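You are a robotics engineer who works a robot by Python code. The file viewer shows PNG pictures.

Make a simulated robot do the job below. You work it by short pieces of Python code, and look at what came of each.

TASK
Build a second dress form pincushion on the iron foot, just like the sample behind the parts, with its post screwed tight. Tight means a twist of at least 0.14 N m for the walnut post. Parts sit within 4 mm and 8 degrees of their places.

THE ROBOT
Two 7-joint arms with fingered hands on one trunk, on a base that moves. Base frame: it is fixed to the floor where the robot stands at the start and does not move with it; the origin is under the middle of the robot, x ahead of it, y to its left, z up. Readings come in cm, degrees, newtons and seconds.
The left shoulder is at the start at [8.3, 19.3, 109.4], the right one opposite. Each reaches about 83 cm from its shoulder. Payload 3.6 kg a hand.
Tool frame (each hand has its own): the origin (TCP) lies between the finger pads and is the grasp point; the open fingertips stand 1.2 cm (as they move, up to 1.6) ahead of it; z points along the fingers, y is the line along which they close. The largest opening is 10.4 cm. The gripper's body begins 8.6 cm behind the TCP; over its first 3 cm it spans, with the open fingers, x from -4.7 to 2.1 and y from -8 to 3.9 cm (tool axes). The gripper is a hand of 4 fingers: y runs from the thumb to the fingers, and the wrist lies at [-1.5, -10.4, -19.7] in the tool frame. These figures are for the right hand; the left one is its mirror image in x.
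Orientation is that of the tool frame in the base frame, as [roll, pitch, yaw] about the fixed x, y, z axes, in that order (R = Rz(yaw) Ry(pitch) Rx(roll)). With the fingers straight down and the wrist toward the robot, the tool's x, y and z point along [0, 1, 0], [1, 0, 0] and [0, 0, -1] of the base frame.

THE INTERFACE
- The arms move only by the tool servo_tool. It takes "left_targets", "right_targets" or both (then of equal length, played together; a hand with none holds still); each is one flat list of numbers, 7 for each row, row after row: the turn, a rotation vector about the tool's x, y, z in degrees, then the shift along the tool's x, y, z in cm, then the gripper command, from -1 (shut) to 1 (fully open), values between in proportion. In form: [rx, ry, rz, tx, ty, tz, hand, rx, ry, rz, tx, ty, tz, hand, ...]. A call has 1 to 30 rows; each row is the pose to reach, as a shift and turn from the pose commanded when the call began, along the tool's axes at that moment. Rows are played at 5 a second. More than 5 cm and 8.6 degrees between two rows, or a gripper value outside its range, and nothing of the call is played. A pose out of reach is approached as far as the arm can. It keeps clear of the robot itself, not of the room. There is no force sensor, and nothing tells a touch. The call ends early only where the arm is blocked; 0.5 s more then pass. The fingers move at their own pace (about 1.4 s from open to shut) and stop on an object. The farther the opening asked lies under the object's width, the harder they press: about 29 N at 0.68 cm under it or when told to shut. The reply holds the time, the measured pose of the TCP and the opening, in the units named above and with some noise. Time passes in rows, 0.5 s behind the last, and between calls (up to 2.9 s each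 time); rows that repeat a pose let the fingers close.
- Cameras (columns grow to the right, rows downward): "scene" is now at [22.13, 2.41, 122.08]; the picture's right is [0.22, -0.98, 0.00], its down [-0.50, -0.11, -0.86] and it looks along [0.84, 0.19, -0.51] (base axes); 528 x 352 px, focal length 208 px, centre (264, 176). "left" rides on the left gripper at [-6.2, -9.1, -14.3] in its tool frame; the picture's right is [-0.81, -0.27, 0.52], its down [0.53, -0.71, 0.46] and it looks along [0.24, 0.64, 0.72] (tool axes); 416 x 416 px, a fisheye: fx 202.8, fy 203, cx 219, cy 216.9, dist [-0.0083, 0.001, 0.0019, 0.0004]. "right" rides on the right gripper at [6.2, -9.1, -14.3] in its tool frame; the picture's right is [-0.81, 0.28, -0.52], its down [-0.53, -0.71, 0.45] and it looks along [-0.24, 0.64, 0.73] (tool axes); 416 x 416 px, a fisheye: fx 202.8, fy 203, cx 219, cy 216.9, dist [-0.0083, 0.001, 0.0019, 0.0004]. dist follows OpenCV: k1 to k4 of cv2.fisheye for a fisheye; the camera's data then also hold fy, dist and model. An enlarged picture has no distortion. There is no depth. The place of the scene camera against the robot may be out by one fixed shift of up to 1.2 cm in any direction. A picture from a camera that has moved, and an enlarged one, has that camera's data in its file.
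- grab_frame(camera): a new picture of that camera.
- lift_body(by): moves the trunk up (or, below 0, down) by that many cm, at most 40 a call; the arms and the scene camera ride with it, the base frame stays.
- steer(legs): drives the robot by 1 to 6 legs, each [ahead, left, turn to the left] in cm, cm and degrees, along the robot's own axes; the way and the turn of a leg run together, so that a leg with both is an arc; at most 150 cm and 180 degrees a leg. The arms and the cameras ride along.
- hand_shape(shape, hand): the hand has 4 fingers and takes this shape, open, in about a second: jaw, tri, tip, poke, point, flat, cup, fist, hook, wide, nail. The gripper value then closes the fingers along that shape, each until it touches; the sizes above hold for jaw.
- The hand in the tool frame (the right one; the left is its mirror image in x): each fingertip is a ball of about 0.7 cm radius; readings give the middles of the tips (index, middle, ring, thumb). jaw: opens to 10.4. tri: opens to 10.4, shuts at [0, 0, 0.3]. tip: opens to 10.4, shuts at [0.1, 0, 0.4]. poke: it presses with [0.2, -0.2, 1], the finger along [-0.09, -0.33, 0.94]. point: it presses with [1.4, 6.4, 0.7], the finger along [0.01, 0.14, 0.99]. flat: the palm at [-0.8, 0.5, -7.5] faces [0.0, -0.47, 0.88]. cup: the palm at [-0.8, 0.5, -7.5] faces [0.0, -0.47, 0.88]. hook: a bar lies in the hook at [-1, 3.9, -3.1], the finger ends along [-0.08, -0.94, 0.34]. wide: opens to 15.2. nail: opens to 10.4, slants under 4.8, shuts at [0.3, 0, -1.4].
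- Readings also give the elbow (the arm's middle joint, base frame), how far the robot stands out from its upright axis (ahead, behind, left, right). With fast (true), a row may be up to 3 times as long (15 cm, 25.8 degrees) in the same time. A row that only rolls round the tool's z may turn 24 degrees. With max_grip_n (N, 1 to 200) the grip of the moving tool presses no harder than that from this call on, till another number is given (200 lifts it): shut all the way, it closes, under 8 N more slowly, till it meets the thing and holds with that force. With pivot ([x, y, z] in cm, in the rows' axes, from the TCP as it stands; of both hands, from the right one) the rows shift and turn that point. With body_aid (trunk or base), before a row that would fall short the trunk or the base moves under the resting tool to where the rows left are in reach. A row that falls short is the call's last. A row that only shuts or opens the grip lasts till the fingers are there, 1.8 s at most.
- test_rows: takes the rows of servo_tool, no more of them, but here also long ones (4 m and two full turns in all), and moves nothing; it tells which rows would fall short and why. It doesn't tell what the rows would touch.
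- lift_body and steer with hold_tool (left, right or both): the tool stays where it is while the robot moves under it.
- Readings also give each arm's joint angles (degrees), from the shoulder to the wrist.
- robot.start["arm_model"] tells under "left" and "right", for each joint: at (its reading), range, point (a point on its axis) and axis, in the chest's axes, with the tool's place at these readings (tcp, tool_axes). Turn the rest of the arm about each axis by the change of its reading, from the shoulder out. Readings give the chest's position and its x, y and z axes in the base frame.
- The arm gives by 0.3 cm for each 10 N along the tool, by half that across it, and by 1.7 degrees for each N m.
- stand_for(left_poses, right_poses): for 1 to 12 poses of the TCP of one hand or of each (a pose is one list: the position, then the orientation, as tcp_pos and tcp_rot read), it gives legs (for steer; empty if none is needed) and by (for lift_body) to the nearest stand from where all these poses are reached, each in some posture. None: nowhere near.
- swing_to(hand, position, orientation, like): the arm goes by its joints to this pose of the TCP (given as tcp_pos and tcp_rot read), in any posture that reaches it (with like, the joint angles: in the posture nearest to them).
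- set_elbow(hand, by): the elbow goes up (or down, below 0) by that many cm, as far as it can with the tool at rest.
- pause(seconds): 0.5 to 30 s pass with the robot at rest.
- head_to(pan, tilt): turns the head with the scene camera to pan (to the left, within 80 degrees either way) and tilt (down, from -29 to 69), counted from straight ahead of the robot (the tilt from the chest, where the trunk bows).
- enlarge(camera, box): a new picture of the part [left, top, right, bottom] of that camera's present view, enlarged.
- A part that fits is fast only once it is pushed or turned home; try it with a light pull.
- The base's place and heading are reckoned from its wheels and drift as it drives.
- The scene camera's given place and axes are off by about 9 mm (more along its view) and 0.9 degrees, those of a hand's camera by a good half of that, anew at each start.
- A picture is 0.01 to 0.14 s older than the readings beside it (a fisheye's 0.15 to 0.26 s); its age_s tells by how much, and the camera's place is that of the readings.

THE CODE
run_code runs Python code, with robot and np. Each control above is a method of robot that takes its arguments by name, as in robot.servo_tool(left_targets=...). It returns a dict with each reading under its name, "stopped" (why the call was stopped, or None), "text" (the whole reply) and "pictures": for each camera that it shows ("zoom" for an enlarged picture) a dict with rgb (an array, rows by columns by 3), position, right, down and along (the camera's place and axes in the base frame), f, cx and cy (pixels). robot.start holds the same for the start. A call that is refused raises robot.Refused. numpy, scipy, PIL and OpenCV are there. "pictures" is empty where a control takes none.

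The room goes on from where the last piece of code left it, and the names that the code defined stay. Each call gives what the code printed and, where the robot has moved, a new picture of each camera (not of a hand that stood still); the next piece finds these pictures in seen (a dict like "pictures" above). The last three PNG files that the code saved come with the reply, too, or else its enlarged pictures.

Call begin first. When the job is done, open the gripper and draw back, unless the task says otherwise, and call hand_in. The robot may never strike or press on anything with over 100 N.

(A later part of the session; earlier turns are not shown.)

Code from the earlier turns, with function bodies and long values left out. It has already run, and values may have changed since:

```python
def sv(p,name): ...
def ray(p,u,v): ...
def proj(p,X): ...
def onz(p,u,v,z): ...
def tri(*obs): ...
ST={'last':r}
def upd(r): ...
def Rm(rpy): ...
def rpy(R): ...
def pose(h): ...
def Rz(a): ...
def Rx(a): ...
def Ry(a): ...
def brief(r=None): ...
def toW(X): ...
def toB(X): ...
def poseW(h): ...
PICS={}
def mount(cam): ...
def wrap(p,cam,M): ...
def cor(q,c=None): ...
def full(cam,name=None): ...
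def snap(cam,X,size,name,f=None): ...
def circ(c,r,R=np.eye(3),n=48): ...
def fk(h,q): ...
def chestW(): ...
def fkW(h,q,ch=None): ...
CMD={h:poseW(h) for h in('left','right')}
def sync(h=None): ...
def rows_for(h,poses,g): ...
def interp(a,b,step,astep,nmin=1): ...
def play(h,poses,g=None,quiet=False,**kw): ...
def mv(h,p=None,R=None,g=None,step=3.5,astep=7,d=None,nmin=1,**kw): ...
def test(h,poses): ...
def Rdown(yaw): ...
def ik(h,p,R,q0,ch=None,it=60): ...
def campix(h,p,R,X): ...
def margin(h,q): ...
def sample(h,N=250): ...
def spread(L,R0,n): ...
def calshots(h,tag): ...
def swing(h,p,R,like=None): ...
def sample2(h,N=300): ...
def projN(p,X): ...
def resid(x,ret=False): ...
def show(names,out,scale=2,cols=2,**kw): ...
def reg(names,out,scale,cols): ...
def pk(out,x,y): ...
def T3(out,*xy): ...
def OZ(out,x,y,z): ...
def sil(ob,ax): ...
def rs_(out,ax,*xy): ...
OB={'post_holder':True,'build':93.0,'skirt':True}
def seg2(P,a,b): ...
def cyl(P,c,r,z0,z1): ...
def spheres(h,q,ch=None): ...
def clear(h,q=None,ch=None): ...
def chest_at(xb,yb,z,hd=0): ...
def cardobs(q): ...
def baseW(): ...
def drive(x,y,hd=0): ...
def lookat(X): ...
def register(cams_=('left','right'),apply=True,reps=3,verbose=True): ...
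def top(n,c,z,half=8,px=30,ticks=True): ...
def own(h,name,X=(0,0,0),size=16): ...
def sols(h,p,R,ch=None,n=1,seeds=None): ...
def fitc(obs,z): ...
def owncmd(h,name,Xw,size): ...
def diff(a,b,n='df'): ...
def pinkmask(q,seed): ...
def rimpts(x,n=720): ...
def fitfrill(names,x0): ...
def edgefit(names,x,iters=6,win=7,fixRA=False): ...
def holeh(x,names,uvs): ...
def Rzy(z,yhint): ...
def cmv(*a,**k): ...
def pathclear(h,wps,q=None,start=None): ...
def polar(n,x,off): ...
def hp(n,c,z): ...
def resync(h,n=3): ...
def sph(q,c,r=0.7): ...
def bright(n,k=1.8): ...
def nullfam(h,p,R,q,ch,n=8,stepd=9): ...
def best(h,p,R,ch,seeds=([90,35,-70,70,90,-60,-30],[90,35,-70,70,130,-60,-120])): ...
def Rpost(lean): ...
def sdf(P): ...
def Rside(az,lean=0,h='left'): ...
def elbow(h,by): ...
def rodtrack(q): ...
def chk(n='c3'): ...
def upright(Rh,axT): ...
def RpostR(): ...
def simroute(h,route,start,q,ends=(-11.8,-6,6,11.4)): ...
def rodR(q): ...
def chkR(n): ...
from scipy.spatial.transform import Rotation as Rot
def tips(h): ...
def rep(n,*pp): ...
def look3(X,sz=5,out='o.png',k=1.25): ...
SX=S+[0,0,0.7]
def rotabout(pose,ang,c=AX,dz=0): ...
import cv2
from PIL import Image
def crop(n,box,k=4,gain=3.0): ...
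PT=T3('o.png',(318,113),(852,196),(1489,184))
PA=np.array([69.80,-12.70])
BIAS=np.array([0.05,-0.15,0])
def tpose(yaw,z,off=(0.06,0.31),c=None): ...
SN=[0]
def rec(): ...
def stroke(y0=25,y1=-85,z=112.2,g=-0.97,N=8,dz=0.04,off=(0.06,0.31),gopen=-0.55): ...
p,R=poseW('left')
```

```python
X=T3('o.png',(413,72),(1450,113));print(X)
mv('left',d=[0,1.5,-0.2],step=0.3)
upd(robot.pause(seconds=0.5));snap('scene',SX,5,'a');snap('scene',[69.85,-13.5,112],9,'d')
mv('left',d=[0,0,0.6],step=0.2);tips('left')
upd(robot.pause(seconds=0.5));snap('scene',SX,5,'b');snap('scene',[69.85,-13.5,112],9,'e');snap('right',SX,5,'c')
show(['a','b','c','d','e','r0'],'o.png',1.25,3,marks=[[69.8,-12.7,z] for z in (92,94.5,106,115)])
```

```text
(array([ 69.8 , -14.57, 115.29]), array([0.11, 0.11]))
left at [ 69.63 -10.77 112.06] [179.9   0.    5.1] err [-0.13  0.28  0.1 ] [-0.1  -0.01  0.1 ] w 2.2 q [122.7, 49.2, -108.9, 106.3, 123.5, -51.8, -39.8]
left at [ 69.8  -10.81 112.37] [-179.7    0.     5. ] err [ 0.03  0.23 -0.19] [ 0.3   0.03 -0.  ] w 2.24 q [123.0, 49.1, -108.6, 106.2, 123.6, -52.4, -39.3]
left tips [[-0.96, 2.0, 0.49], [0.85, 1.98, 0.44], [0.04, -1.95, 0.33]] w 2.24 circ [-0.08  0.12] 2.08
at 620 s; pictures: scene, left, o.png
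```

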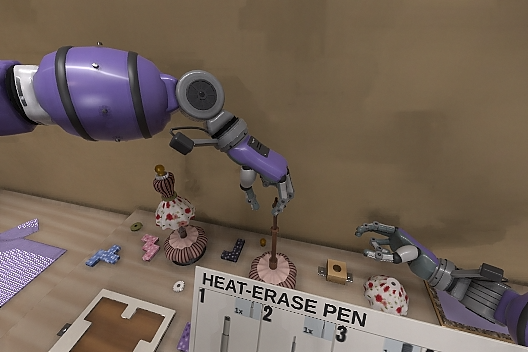

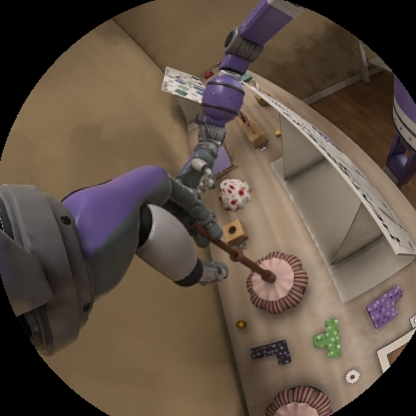

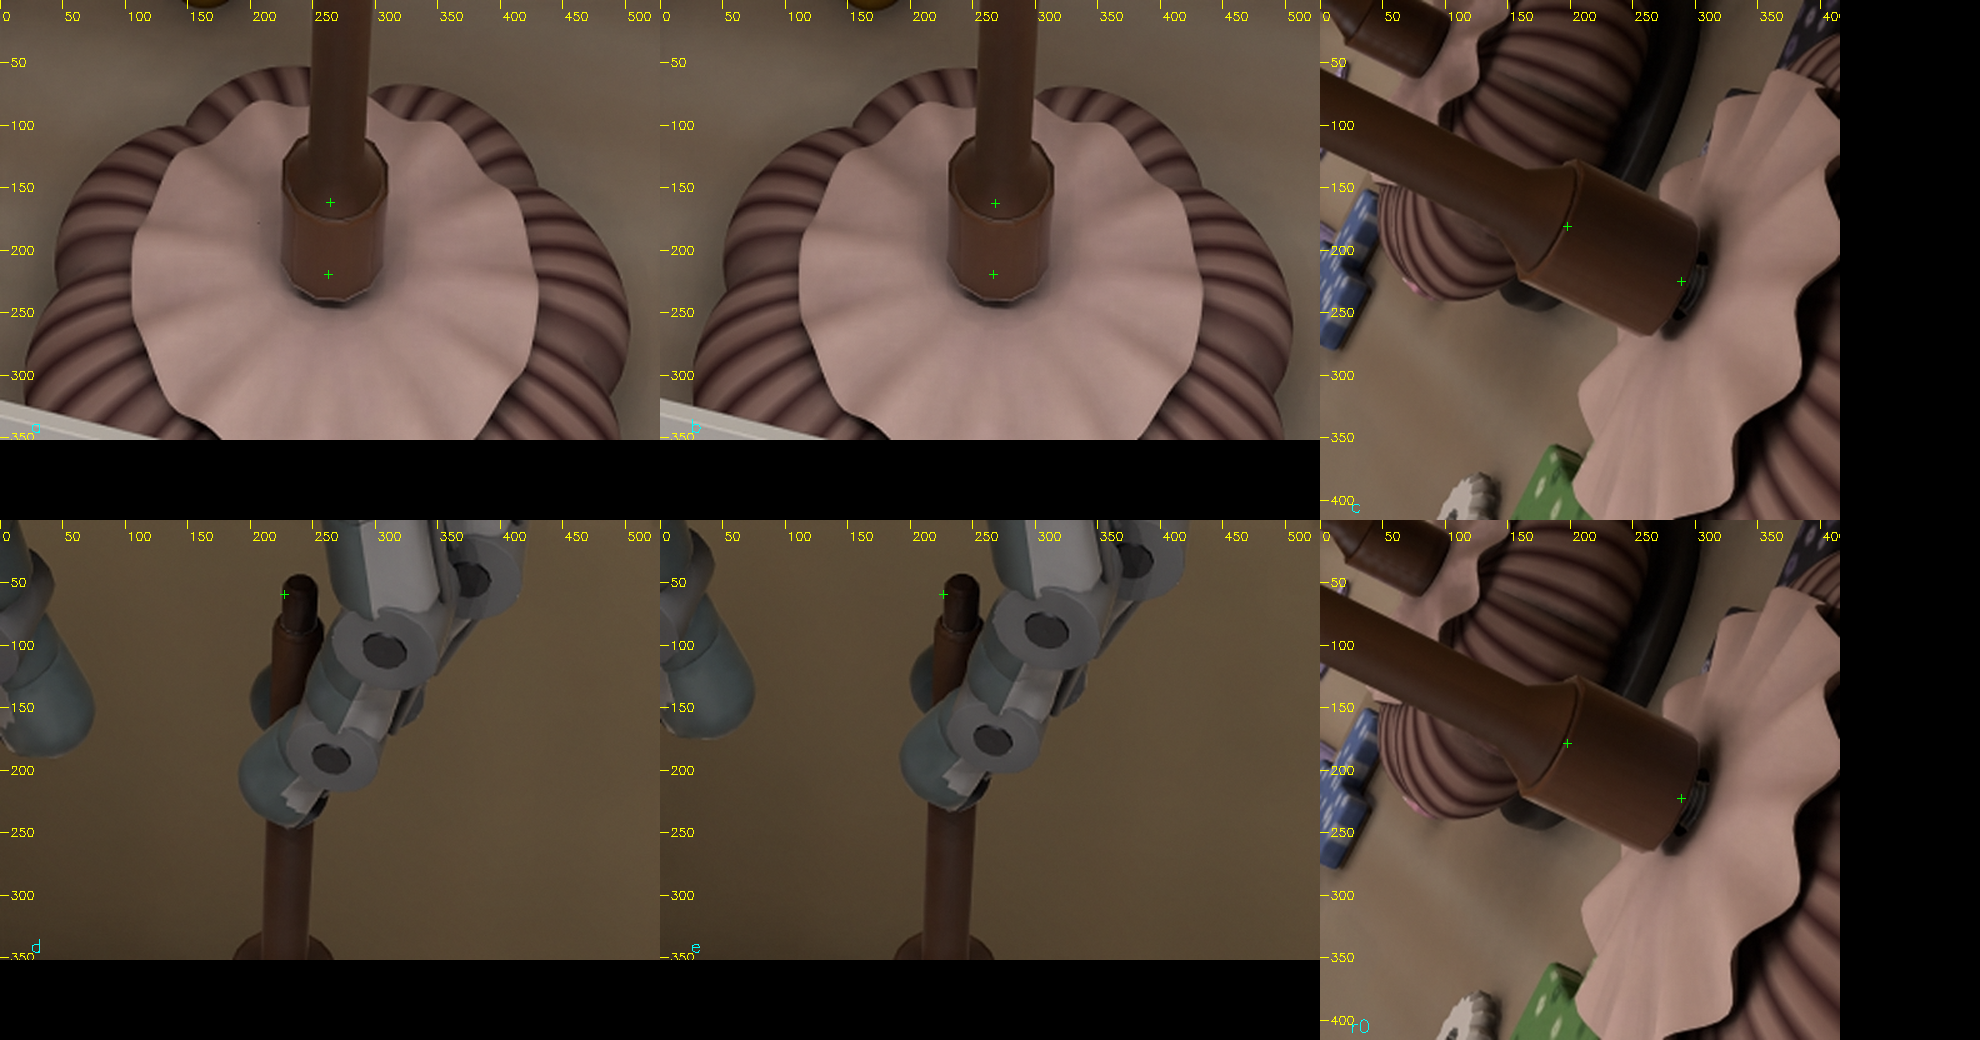

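```python
mv('left',d=[0,0.1,1.0],step=0.2);tips('left');snap('right',SX,5,'a')
mv('left',d=[0,0,1.0],step=0.2);tips('left');snap('right',SX,5,'b')
upd(robot.pause(seconds=0.5));snap('right',SX,5,'c');snap('scene',[69.85,-13.5,112],9,'e');snap('scene',SX,5,'d')
show(['a','b','c','d','e','r0'],'o.png',1.25,3,marks=[[69.8,-12.7,z] for z in (92,94.5,106,115)])
```

```text
left at [ 69.59 -10.76 113.48] [-179.8    0.     5. ] err [-0.17  0.18 -0.08] [ 0.2   0.02 -0.  ] w 2.1 q [123.8, 49.3, -107.7, 105.9, 124.3, -53.8, -39.1]
left tips [[-0.78, 1.99, 0.56], [0.88, 1.94, 0.48], [0.04, -1.95, 0.33]] w 2.1 circ [-0.01  0.1 ] 2.05
left at [ 69.74 -10.77 114.71] [179.9  -0.2   5.1] err [-0.02  0.18  0.15] [-0.08 -0.21  0.1 ] w 2.36 q [124.5, 49.3, -106.7, 105.5, 125.1, -55.0, -38.8]
left tips [[-0.96, 1.9, 0.39], [0.85, 1.84, 0.36], [0.04, -1.95, 0.33]] w 2.36 circ [-0.11  0.06] 2.02
at 624 s; pictures: scene, left, o.png
```

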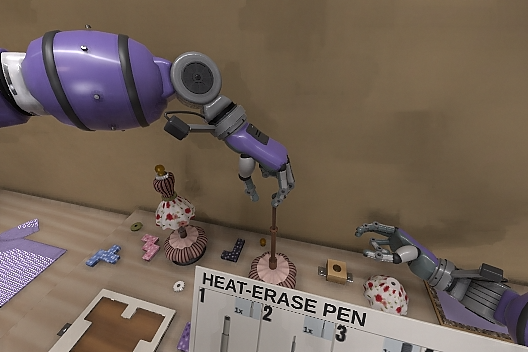

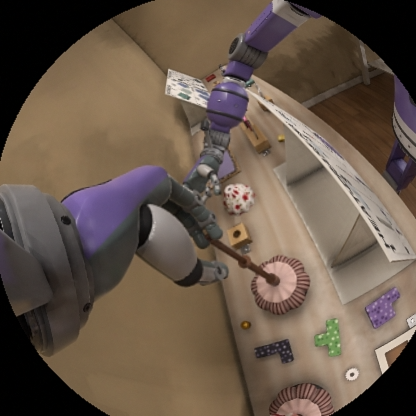

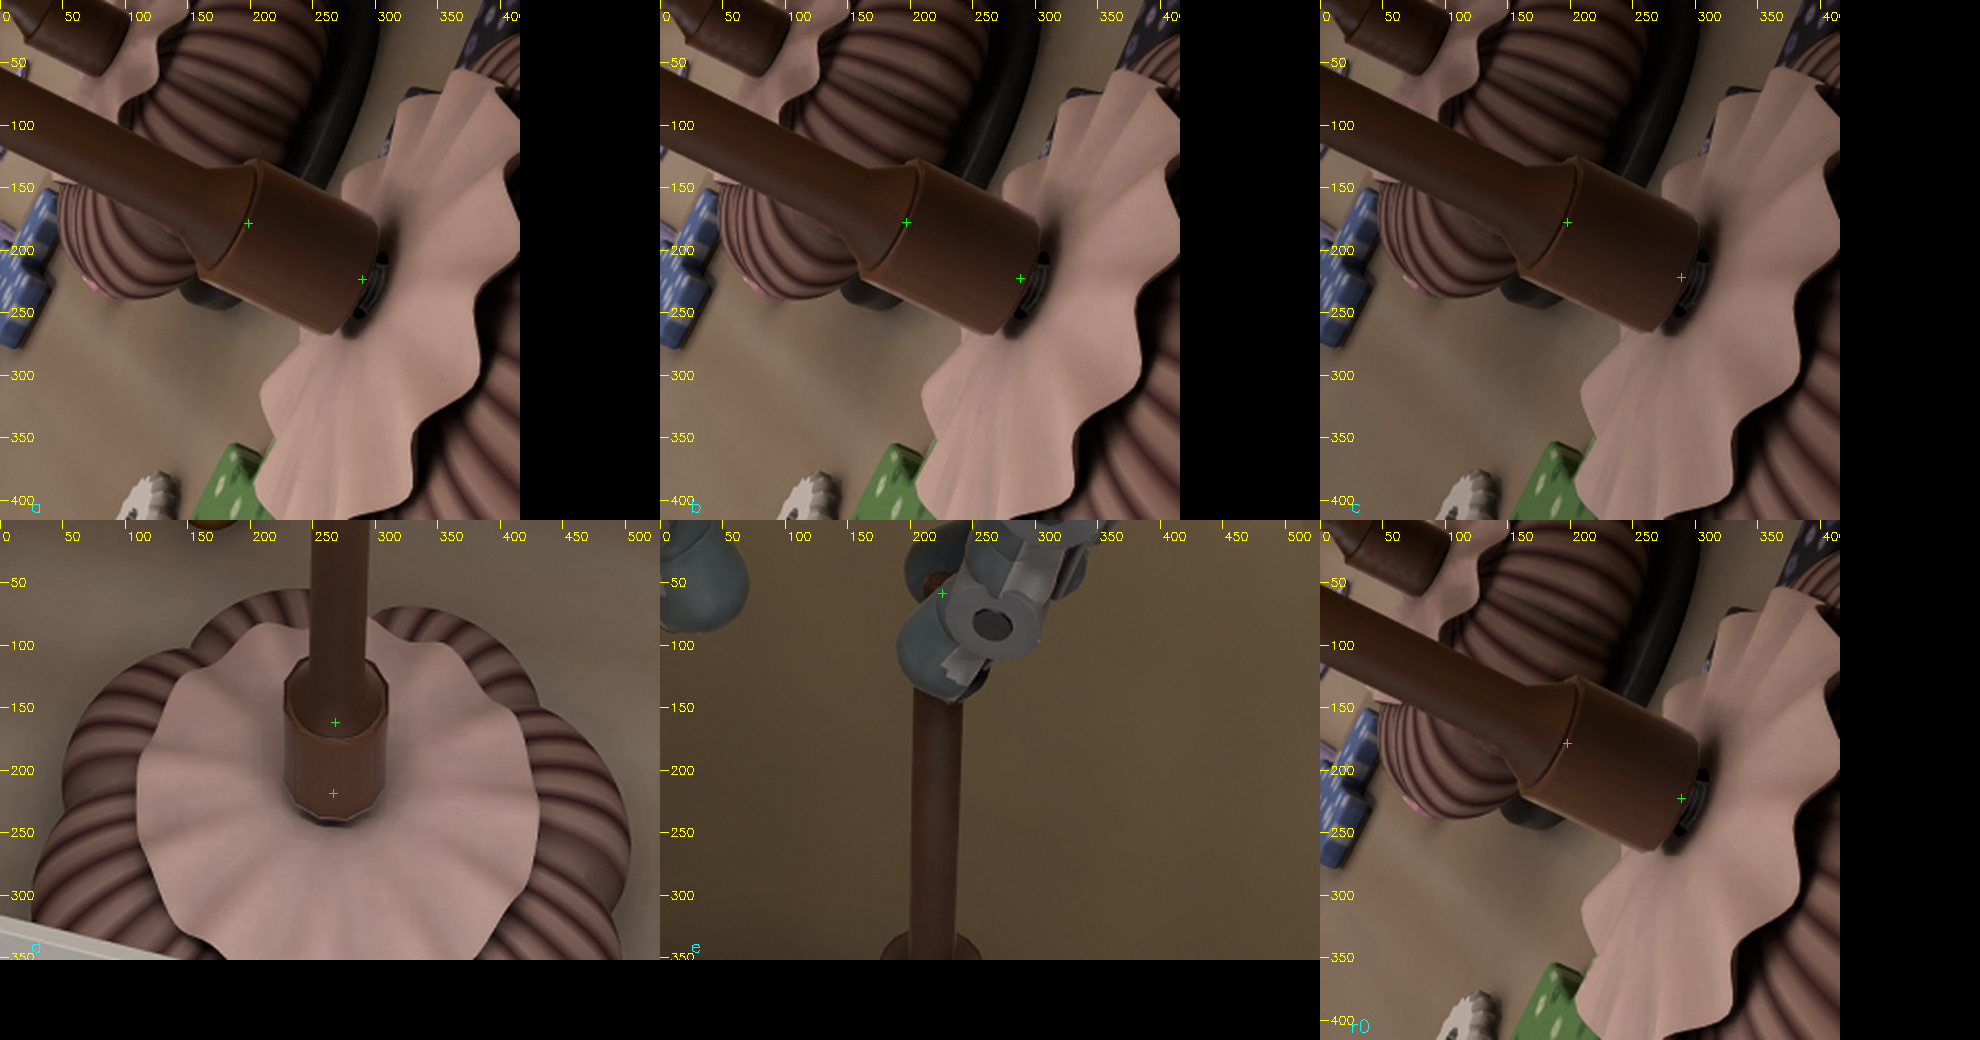

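```python
mv('left',d=[0,0,4.0],step=1.0)
from scipy.ndimage import map_coordinates, gaussian_filter1d, gaussian_filter
def projN(p,X):
    d=X-np.array(p['position']);z=d@np.array(p['along'])
    return p['cx']+p['f']*(d@np.array(p['right']))/z, p['cy']+p['f']*(d@np.array(p['down']))/z
def unwrap(n,c=(69.8,-12.7),r=1.0,z0=92.1,z1=94.2,half=75):
    p=PICS[n];cam=np.array(p['position']);a0=np.degrees(np.arctan2(cam[1]-c[1],cam[0]-c[0]))
    A=np.radians(a0+np.arange(-half,half+0.1,0.5));Z=np.linspace(z1,z0,60)
    X=np.stack(np.broadcast_arrays(c[0]+r*np.cos(A)[None],c[1]+r*np.sin(A)[None],Z[:,None]),-1)
    u,v=projN(p,X);g=p['rgb'].astype(float).mean(2)
    return map_coordinates(g,[v,u],order=1)
def hp(U):
    L=np.log(U+1);return L-gaussian_filter1d(L,14,axis=1)
rec()
ims=[]
for n in ('s1','s0','r0','r1','a','c','r2'):
    H=gaussian_filter(hp(unwrap(n)),(3,1));ims.append(np.clip(128+H*2500,0,255));ims.append(np.zeros((3,H.shape[1])))
Image.fromarray(np.vstack(ims).astype(np.uint8)).resize((301*3,63*7*2)).save('c.png')
```

```text
left at [ 69.75 -10.71 118.5 ] [180.   -0.1   5.1] err [-0.01  0.23 -0.06] [ 0.01 -0.1   0.1 ] w 2.21 q [129.3, 48.7, -105.4, 103.7, 128.6, -59.3, -38.0]
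at 626 s; pictures: scene, left, c.png
```

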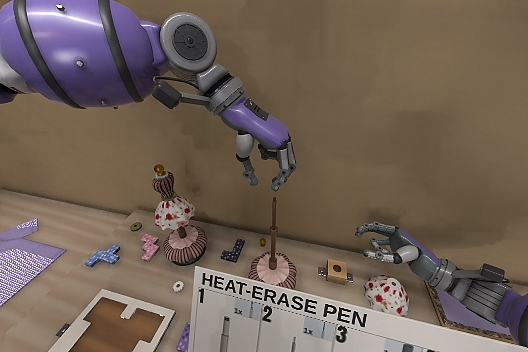

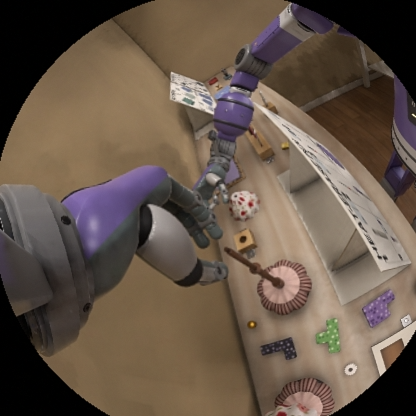

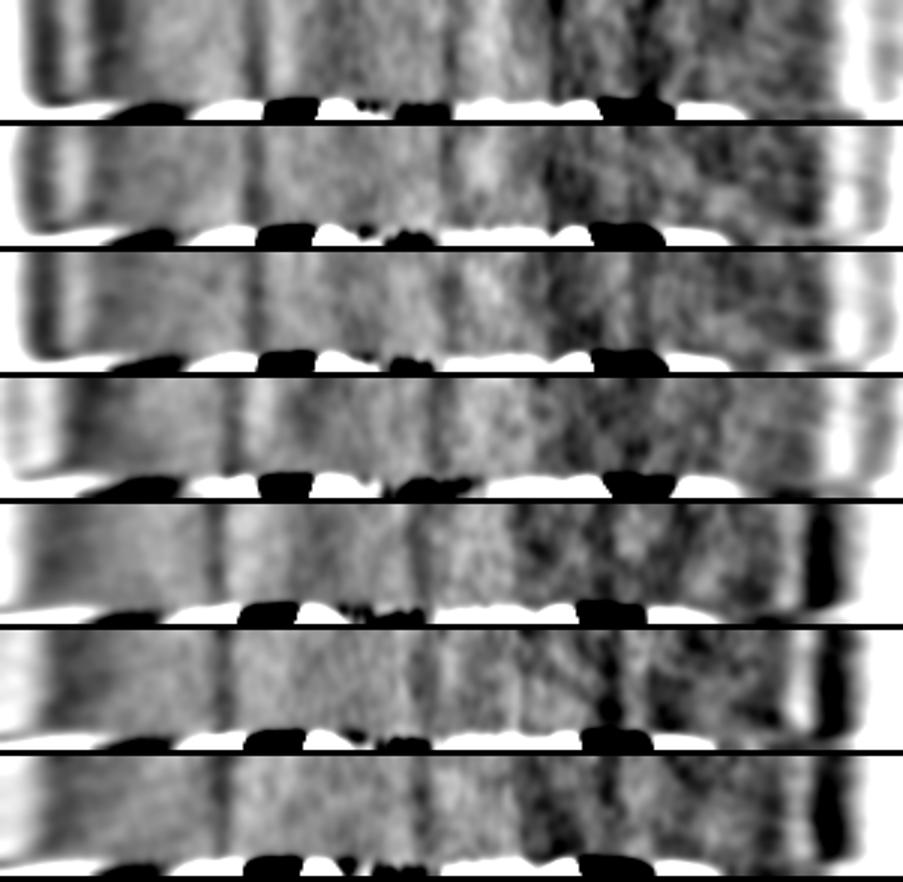

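```python
def gray(n): return np.log(PICS[n]['rgb'].astype(np.float32).mean(2)+3)
def shift(a,b,box):
    A=gaussian_filter(gray(a),0.8);B=gaussian_filter(gray(b),0.8)
    A=A-gaussian_filter(A,6);B=B-gaussian_filter(B,6)
    x0,y0,x1,y1=box;t=A[y0:y1,x0:x1];m=14
    r=cv2.matchTemplate(B[max(0,y0-m):y1+m,max(0,x0-m):x1+m].astype(np.float32),t.astype(np.float32),cv2.TM_CCOEFF_NORMED)
    j,i=np.unravel_index(r.argmax(),r.shape)
    f=lambda l,c,rr:0.5*(l-rr)/(l-2*c+rr)
    return np.array([i+f(*r[j,i-1:i+2])-min(m,x0),j+f(*r[j-1:j+2,i])-min(m,y0)]),float(r.max())
def desc(a,b):
    s1,q1=shift(a,b,(160,140,215,215));s2,q2=shift(a,b,(320,190,395,390))
    d=s1-s2;return round(float(d@[0.906,0.423])/48*10,2),round(float(d@[-0.423,0.906])/48*10,2),round(q1,2),round(q2,2)
for n in ('s2','s1','s0','r0','a','c','r2'):
    try: print(n,desc('r0',n))
    except Exception as e: print(n,e)
print([k for k in PICS if k.startswith('s')])
```

```text
s2 (-1.37, -1.23, 0.14, 0.09)
s1 (-0.48, 0.27, 0.97, 0.98)
s0 (-0.02, -0.04, 0.99, 1.0)
r0 (-0.0, -0.0, 1.0, 1.0)
a (-0.13, 0.28, 0.97, 0.99)
c (-0.0, 0.4, 0.95, 0.99)
r2 (-0.08, 0.26, 0.97, 0.99)
['s0', 'sA', 'sB', 'sf', 'sT', 'sM', 'sT2', 'sM2', 's1W', 's1', 's1C', 's2W', 's2', 's2C']
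at 626 s; pictures: none, as the robot has not moved
```

```python
print(OB)
def Ryd(a): return Rot.from_euler('y',a,degrees=True).as_matrix()
TH=30
def spose(yaw,z=93.65,back=0,c=None,th=None,off=(-0.15,0.1)):
    c=PA if c is None else c; th=TH if th is None else th
    R0=Rdown(yaw);R=R0@Ryd(-th)
    return (np.array([c[0],c[1],z])-R0@np.array([off[0],off[1],0])+BIAS-back*R[:,2],R)
ob=dict(OB);OB['build']=80
start=(np.array([70,-4,118.]),Rdown(-70))
for y0,y1 in ((-20,-85),(-30,-85),(-40,-90)):
    w=[start,spose(-70,back=20),spose(-70,back=8),spose(-70),spose(y0),spose(y1)]
    print(y0,y1,pathclear('left',w))
    for i in range(1,len(w)+1): print('   ',i,pathclear('left',w[:i]))
    pl=[];a=CMD['left']
    for b in w: pl+=interp(a,b,6,15);a=b
    print(len(pl),test('left',pl)[:200])
```

```text
{'post_holder': False, 'build': 93.0, 'skirt': True}
-20 -85 ((-6.1, 'wrist', 'wall', 15), 1)
    1 ((10.3, 'hand', 'wall', 35), 35)
    2 ((-6.1, 'wrist', 'wall', 15), 15)
    3 ((-6.1, 'wrist', 'wall', 15), 15)
    4 ((-6.1, 'wrist', 'wall', 15), 15)
    5 ((-6.1, 'wrist', 'wall', 15), 1)
    6 ((-6.1, 'wrist', 'wall', 15), 1)
18 every row is in reach
left fingertips at the last pose, as now bent (base frame): [[120.2, -1.9, 93.8], [121.3, -0.8, 92.9], [122.7, 4.1, 97.3], [118.1, 1.5, 93.4]]
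-30 -85 ((-6.1, 'wrist', 'wall', 15), 8)
    1 ((10.3, 'hand', 'wall', 35), 35)
    2 ((-6.1, 'wrist', 'wall', 15), 15)
    3 ((-6.1, 'wrist', 'wall', 15), 15)
    4 ((-6.1, 'wrist', 'wall', 15), 15)
    5 ((-6.1, 'wrist', 'wall', 15), 8)
    6 ((-6.1, 'wrist', 'wall', 15), 8)
16 every row is in reach
left fingertips at the last pose, as now bent (base frame): [[120.2, -1.9, 93.8], [121.3, -0.8, 92.9], [122.7, 4.1, 97.3], [118.1, 1.5, 93.4]]
-40 -90 ((-6.1, 'wrist', 'wall', 15), 15)
    1 ((10.3, 'hand', 'wall', 35), 35)
    2 ((-6.1, 'wrist', 'wall', 15), 15)
    3 ((-6.1, 'wrist', 'wall', 15), 15)
    4 ((-6.1, 'wrist', 'wall', 15), 15)
    5 ((-6.1, 'wrist', 'wall', 15), 15)
    6 ((-6.1, 'wrist', 'wall', 15), 15)
15 every row is in reach
left fingertips at the last pose, as now bent (base frame): [[120.0, -2.0, 93.8], [121.2, -1.0, 92.9], [123.0, 3.8, 97.3], [118.2, 1.6, 93.4]]
at 626 s; pictures: scene
```

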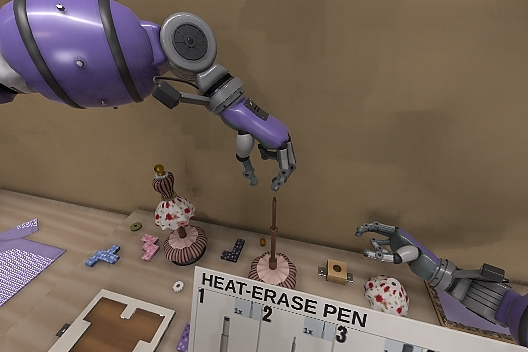

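```python
def sp2(yaw,z=93.65,side=0,**k):
    p,R=spose(yaw,z,**k);return (p+Rdown(yaw)[:,0]*side,R)
for ya in (-25,-35,-45):
    w=[(np.array([69.8,-10.7,121.]),Rdown(-70)),sp2(ya,121,2.5),sp2(ya,95,2.5),sp2(ya)]
    print(ya,[pathclear('left',w[:i])[0][:3] for i in range(1,5)])
w=[(np.array([69.8,-10.7,121.]),Rdown(-70)),sp2(-35,121,2.5),sp2(-35,95,2.5),sp2(-35)]
for y in (0,-10,-20,-30,-50,-60,-70,-80,-90):
    print(y,pathclear('left',w+[sp2(y)])[0])
```

```text
-25 [(10.5, 'hand', 'wall'), (7.4, 'hand', 'wall'), (3.0, 'fore', 'sample'), (3.0, 'fore', 'sample')]
-35 [(10.5, 'hand', 'wall'), (6.4, 'hand', 'wall'), (0.8, 'fore', 'sample'), (0.8, 'fore', 'sample')]
-45 [(10.5, 'hand', 'wall'), (5.6, 'hand', 'wall'), (-0.9, 'fore', 'sample'), (-0.9, 'fore', 'sample')]
0 (0.5, 'wrist', 'card', -1)
-10 (0.8, 'fore', 'sample', 28)
-20 (0.8, 'fore', 'sample', 28)
-30 (0.8, 'fore', 'sample', 28)
-50 (0.3, 'fore', 'sample', 37)
-60 (-0.7, 'fore', 'sample', 33)
-70 (-0.8, 'fore', 'sample', 31)
-80 (-0.8, 'fore', 'sample', 31)
-90 (-1.0, 'wrist', 'wall', 30)
at 626 s; pictures: none, as the robot has not moved
```

```python
BR=np.array([0.0,0.0,0])
def rpose(yaw,z=93.65,side=0,c=None,th=None,off=(0.15,0.1)):
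    c=PA if c is None else c; th=TH if th is None else th
    R0=Rdown(yaw);R=R0@Ryd(th)
    return (np.array([c[0],c[1],z])-R0@np.array([off[0]+side,off[1],0])+BR,R)
print(CMD['right'],ST['last']['right_joint angles'])
for ya in (20,35,50):
    w=[(CMD['right'][0]+[-1,0,8],CMD['right'][1]),rpose(ya,107,10),rpose(ya,99,5),rpose(ya,95,2.5),rpose(ya)]
    print(ya,[pathclear('right',w[:i])[0][:3] for i in range(1,6)])
w=[(CMD['right'][0]+[-1,0,8],CMD['right'][1]),rpose(35,107,10),rpose(35,99,5),rpose(35,95,2.5),rpose(35)]
for y in (0,10,20,30,50,60,70,80,90):
    pl=[];a=CMD['right']
    for b in w+[rpose(y)]: pl+=interp(a,b,6,15);a=b
    print(y,pathclear('right',w+[rpose(y)])[0],test('right',pl)[:120].split('\n')[0])
```

```text
(array([ 76.19, -32.93, 100.26]), array([[-0.01,  0.99, -0.17],
       [ 0.01,  0.17,  0.99],
       [ 1.  ,  0.01, -0.01]])) [65.4, 52.2, -87.1, 73.5, 18.6, 47.8, 132.5]
20 [(3.0, 'hand', 'wall'), (3.0, 'hand', 'wall'), (3.0, 'hand', 'wall'), (2.4, 'fore', 'card'), (1.4, 'fore', 'card')]
35 [(3.0, 'hand', 'wall'), (2.1, 'hand', 'wall'), (2.1, 'hand', 'wall'), (2.1, 'hand', 'wall'), (2.1, 'hand', 'wall')]
50 [(3.0, 'hand', 'wall'), (-0.4, 'hand', 'wall'), (-0.4, 'hand', 'wall'), (-0.4, 'hand', 'wall'), (-0.4, 'hand', 'wall')]
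0 (-1.4, 'wrist', 'card', 1) every row is in reach
10 (0.7, 'wrist', 'card', 2) every row is in reach
20 (2.1, 'hand', 'wall', 4) every row is in reach
30 (2.1, 'hand', 'wall', 4) every row is in reach
50 (2.1, 'hand', 'wall', 4) every row is in reach
60 (2.1, 'hand', 'wall', 4) every row is in reach
70 (2.1, 'hand', 'wall', 4) every row is in reach
80 (1.1, 'wrist', 'wall', 36) every row is in reach
90 (-0.9, 'wrist', 'wall', 30) every row is in reach
at 626 s; pictures: scene
```

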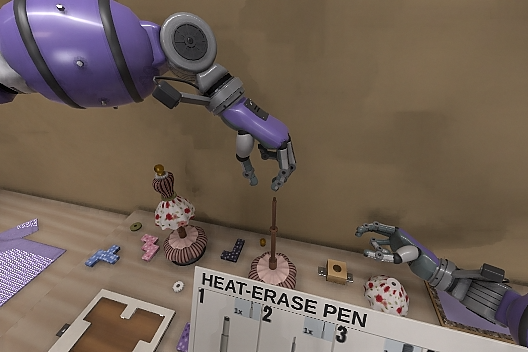

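```python
OB['build']=93.0
cmv('left',np.array([66,-3,119.]),Rdown(-80),g=-0.5)
cmv('left',np.array([64,-1.5,103.]),Rdown(-85))
OB['build']=80
cmv('right',CMD['right'][0]+[-1,0,8],CMD['right'][1])
cmv('right',*rpose(28,107,10))
cmv('right',*rpose(35,99,5),g=-0.25)
cmv('right',*rpose(45,96,2.5))
upd(robot.pause(seconds=0.5))
snap('scene',[69.8,-13.5,98],22,'a');snap('left',[69.8,-13.5,96],16,'b');snap('right',[69.8,-12.7,95],12,'c')
show(['a','b','c'],'o.png',1.25,3,marks=[[69.8,-12.7,z] for z in (92,94.5,106,115)])
```

```text
left at [ 65.82  -2.82 119.05] [179.8  -0.1  10. ] err [-0.18  0.18  0.05] [-0.18 -0.13 -0.  ] w 2.39 q [135.1, 65.3, -107.2, 113.2, 127.1, -64.3, -37.3] clear (14.7, 'wrist', 'wall')
left at [ 63.82  -1.29 103.18] [179.9  -0.1   5.1] err [-0.18  0.21  0.18] [-0.09 -0.11  0.1 ] w 2.39 q [117.5, 69.2, -116.4, 117.2, 117.1, -48.5, -52.0] clear (6.3, 'hand', 'card')
right at [ 75.17 -32.9  108.14] [159.1 -89.  120.6] err [-0.02  0.03 -0.12] [-0.21  0.03 -0.1 ] w 4.14 q [72.6, 61.9, -86.6, 90.4, 17.3, 38.6, 138.9] clear (3.8, 'hand', 'wall')
right at [ 74.4  -21.76 106.81] [-179.8  -29.8  117.6] err [-0.08 -0.05 -0.19] [-0.26  0.06 -0.3 ] w 4.14 q [135.1, 29.0, -145.6, 104.9, -3.1, 6.7, 154.7] clear (3.8, 'hand', 'wall')
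right at [ 72.5  -17.08  98.98] [-179.9  -29.7  125.1] err [-0.17 -0.11 -0.02] [-0.3  -0.1   0.15] w 3.82 q [119.4, 24.1, -138.9, 98.7, -5.7, 3.8, 147.5] clear (5.2, 'hand', 'wall')
right at [ 71.44 -14.51  96.03] [-179.7  -29.6  134.9] err [-0.16  0.13  0.03] [-0.47 -0.1   0.05] w 3.82 q [111.9, 20.6, -134.6, 90.6, -9.0, 11.8, 141.9] clear (5.9, 'hand', 'wall')
at 637 s; pictures: scene, right, left, o.png
```

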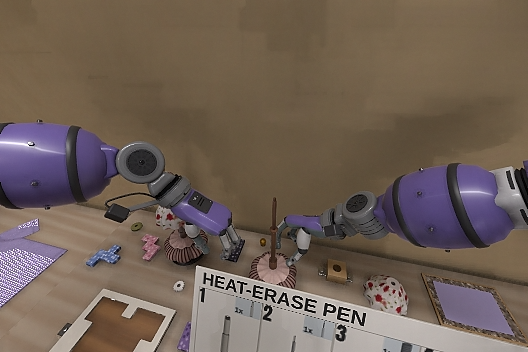

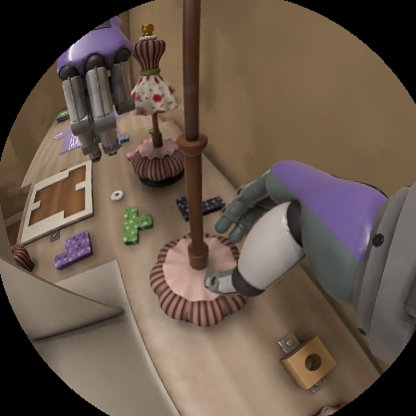

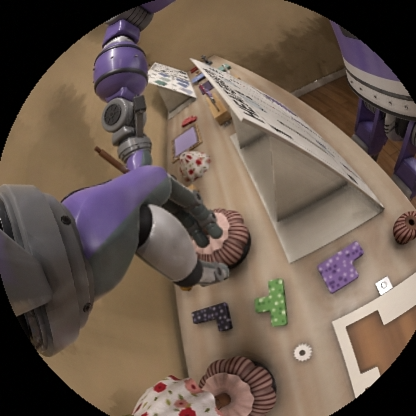

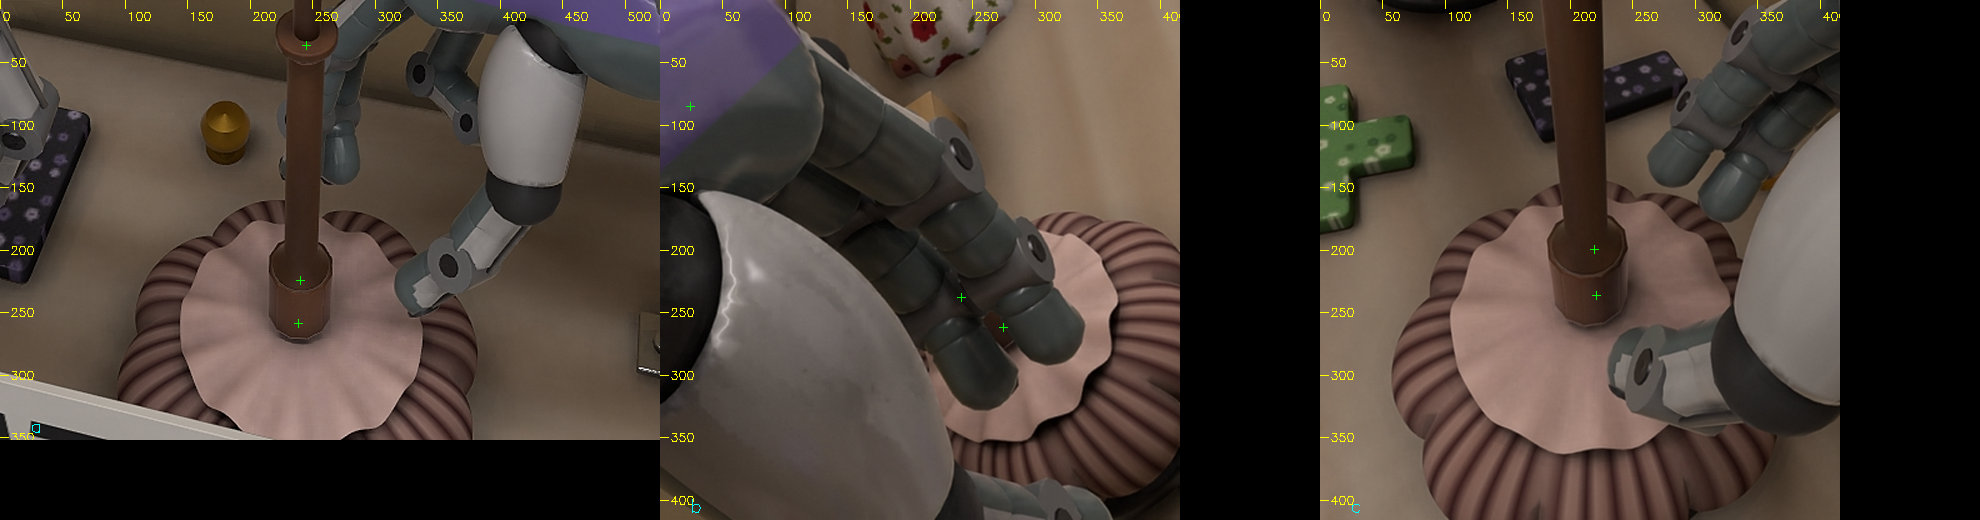

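```python
cmv('left',np.array([65,-1,103.]),Rdown(-48))
cmv('right',*rpose(55,95,0.3),g=-0.3,step=1.0)
cmv('right',*rpose(72),g=-0.35,step=1.0)
upd(robot.pause(seconds=0.5))
def tipsW(h):
    p,R=poseW(h);return [p+R@np.array(t) for t in ST['last'][h+'_fingertips']]
SK=np.array([69.8,-12.7,93.2])
snap('scene',SK,9,'a');snap('left',SK,8,'b');snap('right',SK,8,'c')
show(['a','b','c'],'o.png',1.25,3,marks=[[69.8,-12.7,z] for z in (92,94.5)]+tipsW('right'))
print(np.round(tipsW('right'),2))
```

```text
left at [ 64.9   -0.64 103.23] [-179.9   -0.2   41.8] err [-0.1   0.36  0.23] [ 0.21 -0.08 -0.2 ] w 2.39 q [119.5, 74.2, -120.3, 129.0, 77.7, -39.2, 9.9] clear (6.1, 'hand', 'card')
right at [ 69.98 -13.    94.88] [-179.8  -29.7  144.8] err [-0.13  0.04 -0.12] [-0.31 -0.15 -0.1 ] w 3.69 q [108.5, 17.6, -132.0, 85.0, -11.1, 20.2, 137.2] clear (6.5, 'hand', 'build')
right at [ 69.89 -12.89  93.58] [-179.9  -29.7  162. ] err [-0.02 -0.05 -0.07] [-0.18 -0.26  0.05] w 3.43 q [102.3, 12.1, -127.8, 68.9, -14.2, 40.9, 126.6] clear (3.0, 'wrist', 'wall')
[[ 69.67 -10.35  93.71]
 [ 71.2  -10.75  92.8 ]
 [ 74.39 -15.01  97.18]
 [ 68.97 -15.22  93.27]]
at 642 s; pictures: scene, right, left, o.png
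```

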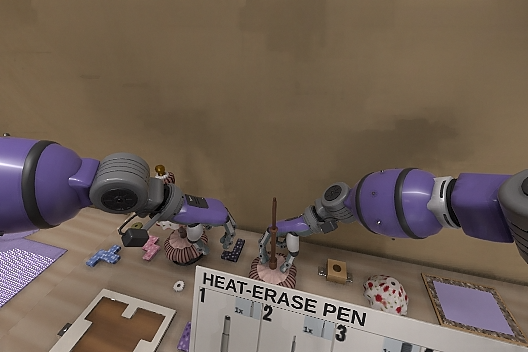

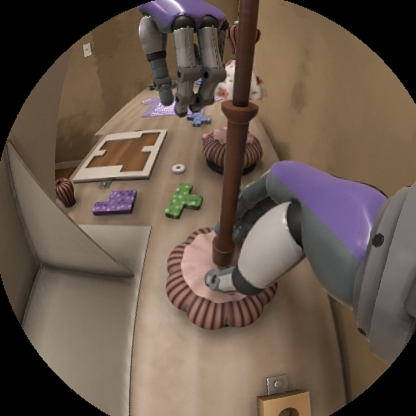

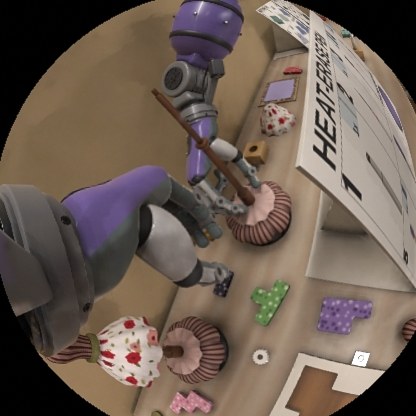

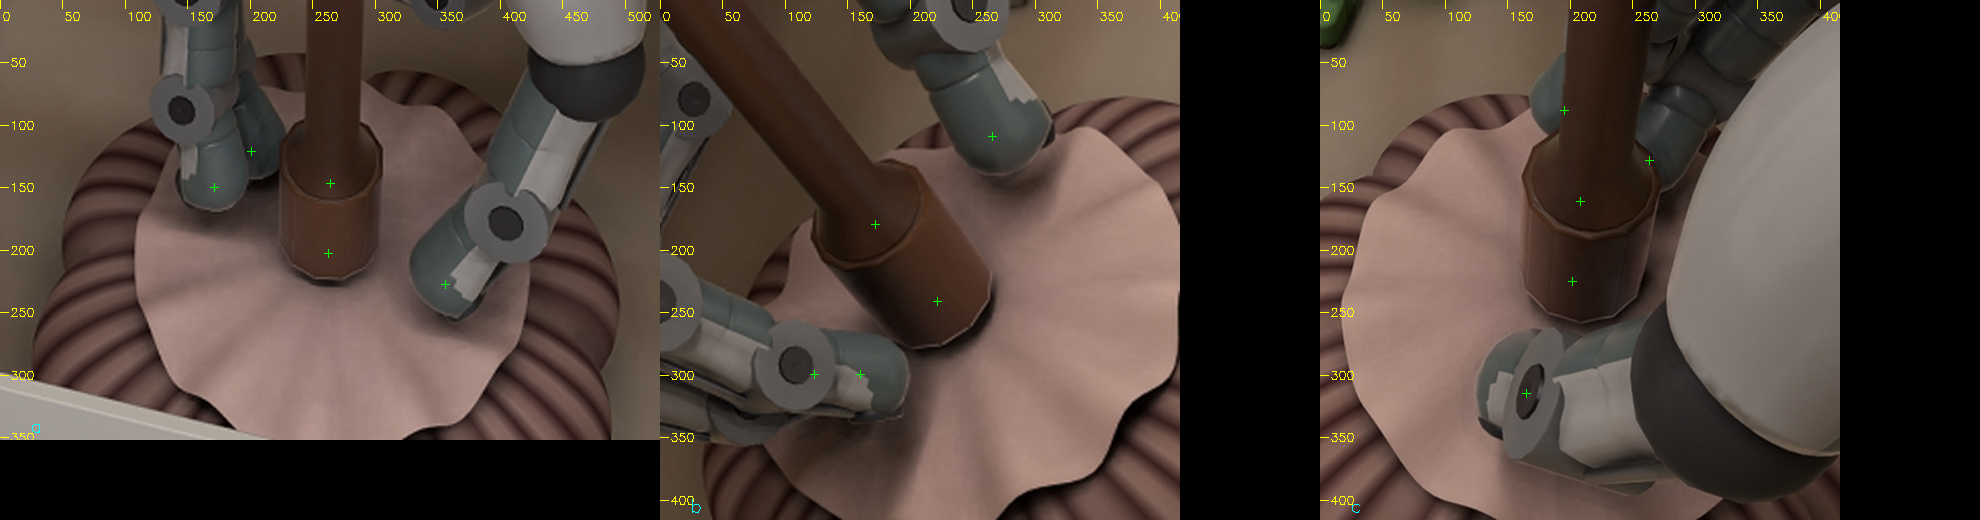

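```python
def rec3(tag):
    upd(robot.pause(seconds=0.5));snap('scene',SK,9,tag+'s');snap('left',SK,7,tag+'l');snap('right',SK,7,tag+'r')
mv('right',g=-1,max_grip_n=15);tips('right');rec3('u')
play('right',[rpose(a) for a in (67,62,57)]);tips('right');rec3('v')
show(['us','ul','ur','vs','vl','vr'],'o.png',1.25,3)
```

```text
right at [ 69.87 -12.92  93.5 ] [-179.8  -29.7  162. ] err [-0.04 -0.08 -0.15] [-0.26 -0.23  0.1 ] w 1.58 q [102.3, 12.1, -127.8, 69.1, -14.2, 40.7, 126.6]
right tips [[0.88, 1.41, 0.44], [-0.85, 1.63, 0.32], [0.05, -1.3, 0.22]] w 1.58 circ [-0.15  0.24] 1.56
right at [ 69.82 -12.92  93.51] [179.7 -30.  147.1] err [-0.05 -0.06 -0.14] [ 0.22 -0.14 -0.05] w 1.46 q [105.4, 17.1, -130.7, 82.1, -11.8, 22.4, 134.5]
right tips [[0.88, 1.41, 0.44], [-0.85, 1.63, 0.32], [0.05, -1.3, 0.22]] w 1.46 circ [-0.15  0.24] 1.56
at 646 s; pictures: scene, right, o.png
```

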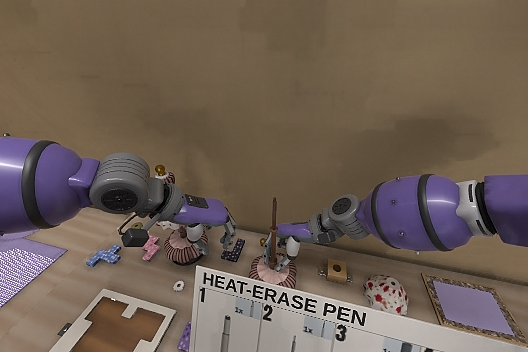

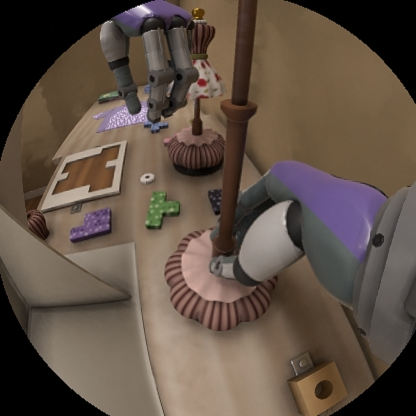

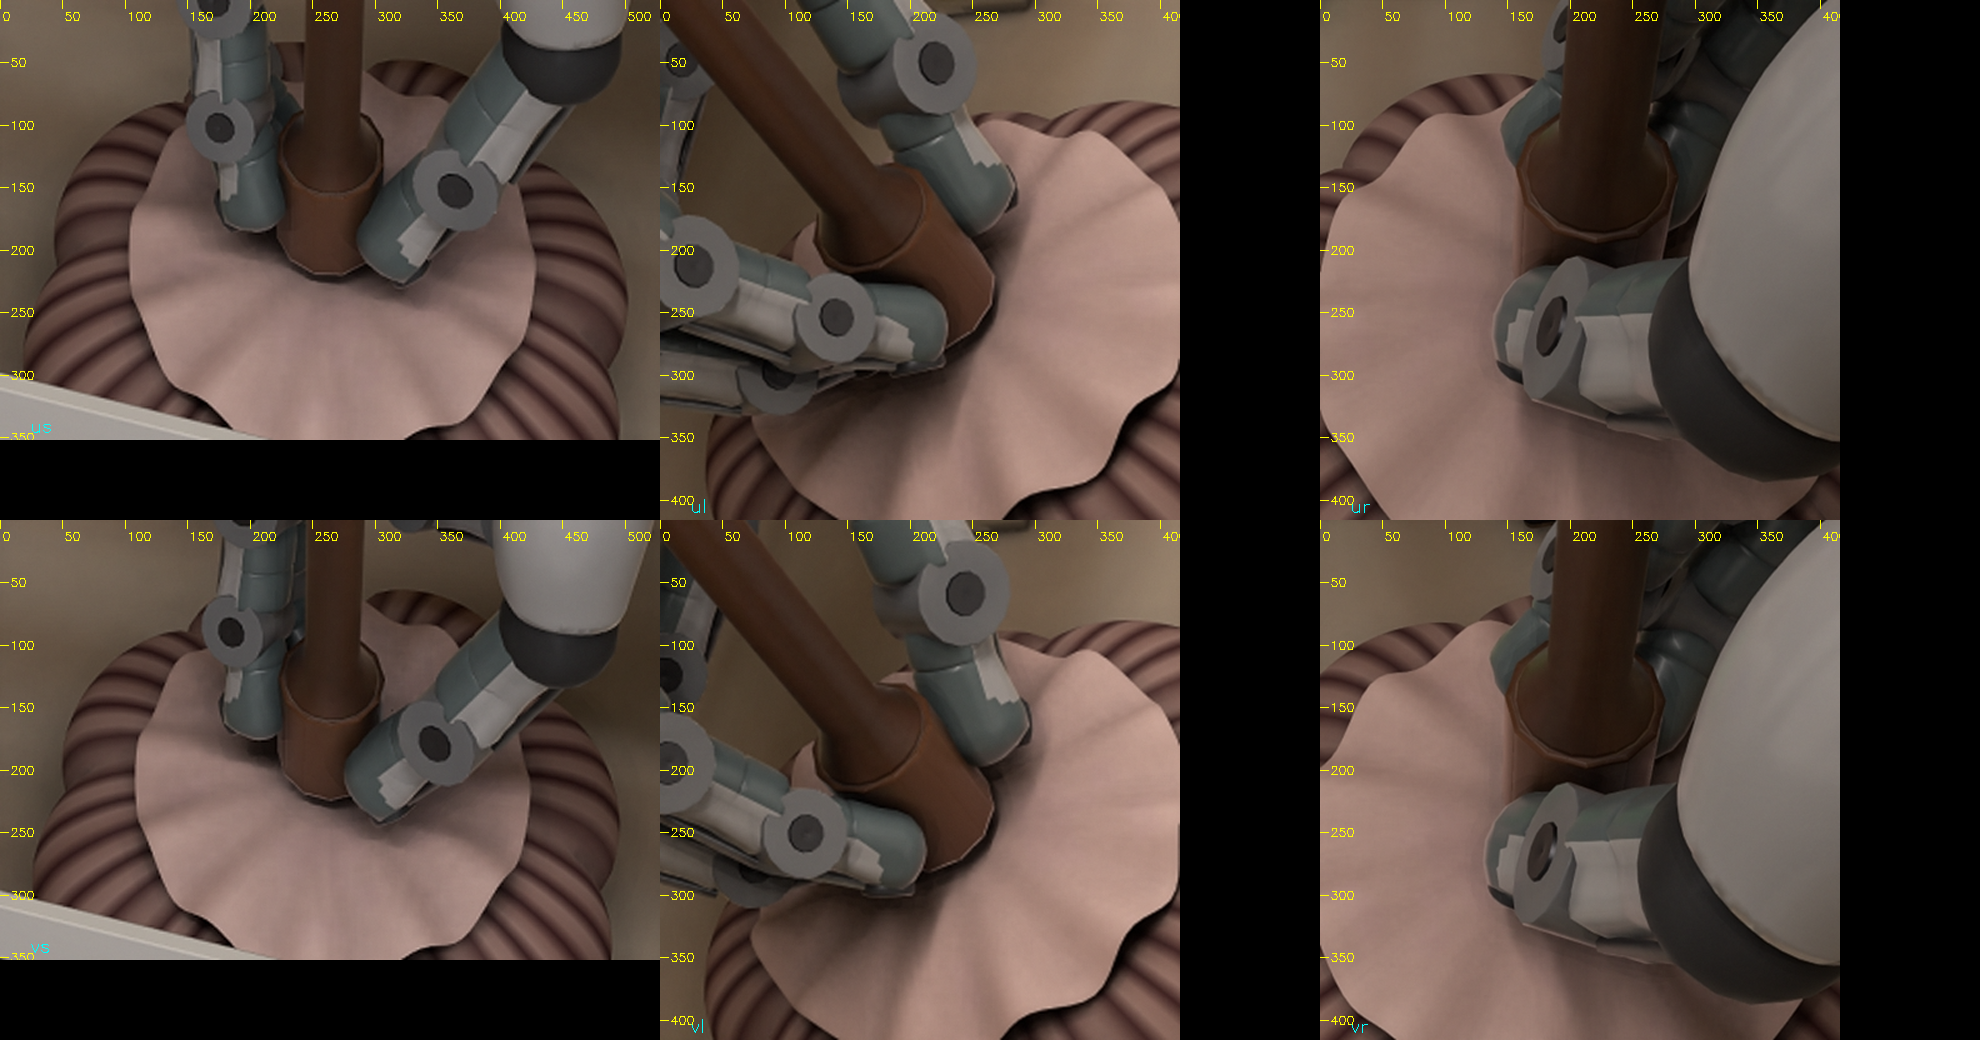

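```python
def ring(n,c,r0,r1,z,nA=720):
    p=PICS[n];A=np.arange(nA)*2*np.pi/nA;Rr=np.linspace(r0,r1,12)
    X=np.stack(np.broadcast_arrays(c[0]+Rr[:,None]*np.cos(A),c[1]+Rr[:,None]*np.sin(A),z+0*A),-1)
    u,v=projN(p,X);return map_coordinates(gray(n),[v,u],order=1,cval=np.nan)
def footrot(a,b,ranges=((100,260),)):
    A=ring(a,PA,3.9,4.8,90.0);B=ring(b,PA,3.9,4.8,90.0)
    def h(U):
        m=np.isnan(U);U=np.where(m,np.nanmean(U),U);return np.where(m,0,gaussian_filter1d(U,1,axis=1,mode='wrap')-gaussian_filter1d(U,30,axis=1,mode='wrap'))
    A,B=h(A),h(B);idx=np.concatenate([np.arange(2*r[0],2*r[1]) for r in ranges])
    cs=[(A[:,idx]*B[:,(idx+s)%720]).sum()/np.sqrt((A[:,idx]**2).sum()*(B[:,(idx+s)%720]**2).sum()) for s in range(-40,41)]
    k=int(np.argmax(cs));return (k-40)/2,round(float(cs[k]),2)
KN=[0]
def rrec():
    n='k%d'%KN[0];KN[0]+=1;upd(robot.pause(seconds=0.5))
    snap('left',[69.8,-12.7,91.5],12,n);snap('left',[69.8,-12.7,105.8],4,n+'f');snap('left',SK,5,n+'z');snap('scene',SK,9,n+'s');return n
def rturn(y0,y1,z=93.65):
    n=int(abs(y1-y0)/7)+1;play('right',[rpose(a,z) for a in np.linspace(y0,y1,n+1)[1:]],quiet=True)
def rstroke(N=15,y0=72,y1=23,z=93.65,grip=True,ys=None):
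    if grip: mv('right',g=-1,max_grip_n=N,quiet=True)
    rturn(y0 if ys is None else ys,y1,z);tips('right');p,R=poseW('right');print('  err',(p-CMD['right'][0]).round(2),np.degrees(Rot.from_matrix(R@CMD['right'][1].T).as_rotvec()).round(2))
    mv('right',g=-0.38,nmin=3,quiet=True);rturn(y1,y0,z)
    return rrec()
n=rstroke(grip=False,ys=57)
for i in range(2):
    n=rstroke();print(n,footrot('k0',n))
show(['k0','k1','k2','k0z','k1z','k2z'],'o.png',1.25,3)
```

```text
right tips [[0.88, 1.41, 0.44], [-0.95, 1.49, 0.31], [0.01, -1.32, 0.32]] w 1.47 circ [-0.09  0.22] 1.54
  err [-0.01  0.1  -0.22] [-0.08 -0.32 -0.15]
right tips [[0.84, 1.19, 0.54], [-0.82, 1.48, 0.3], [0.08, -1.34, 0.2]] w 1.25 circ [-0.2   0.12] 1.49
  err [-0.03  0.1  -0.16] [-0.06 -0.12  0.05]
k1 (0.0, 1.0)
right tips [[0.9, 1.22, 0.36], [-1.0, 1.52, 0.45], [0.01, -1.35, 0.35]] w 1.15 circ [-0.24  0.18] 1.55
  err [-0.13  0.16 -0.14] [-0.3  -0.32 -0.2 ]
k2 (0.0, 1.0)
at 667 s; pictures: scene, right, o.png
```

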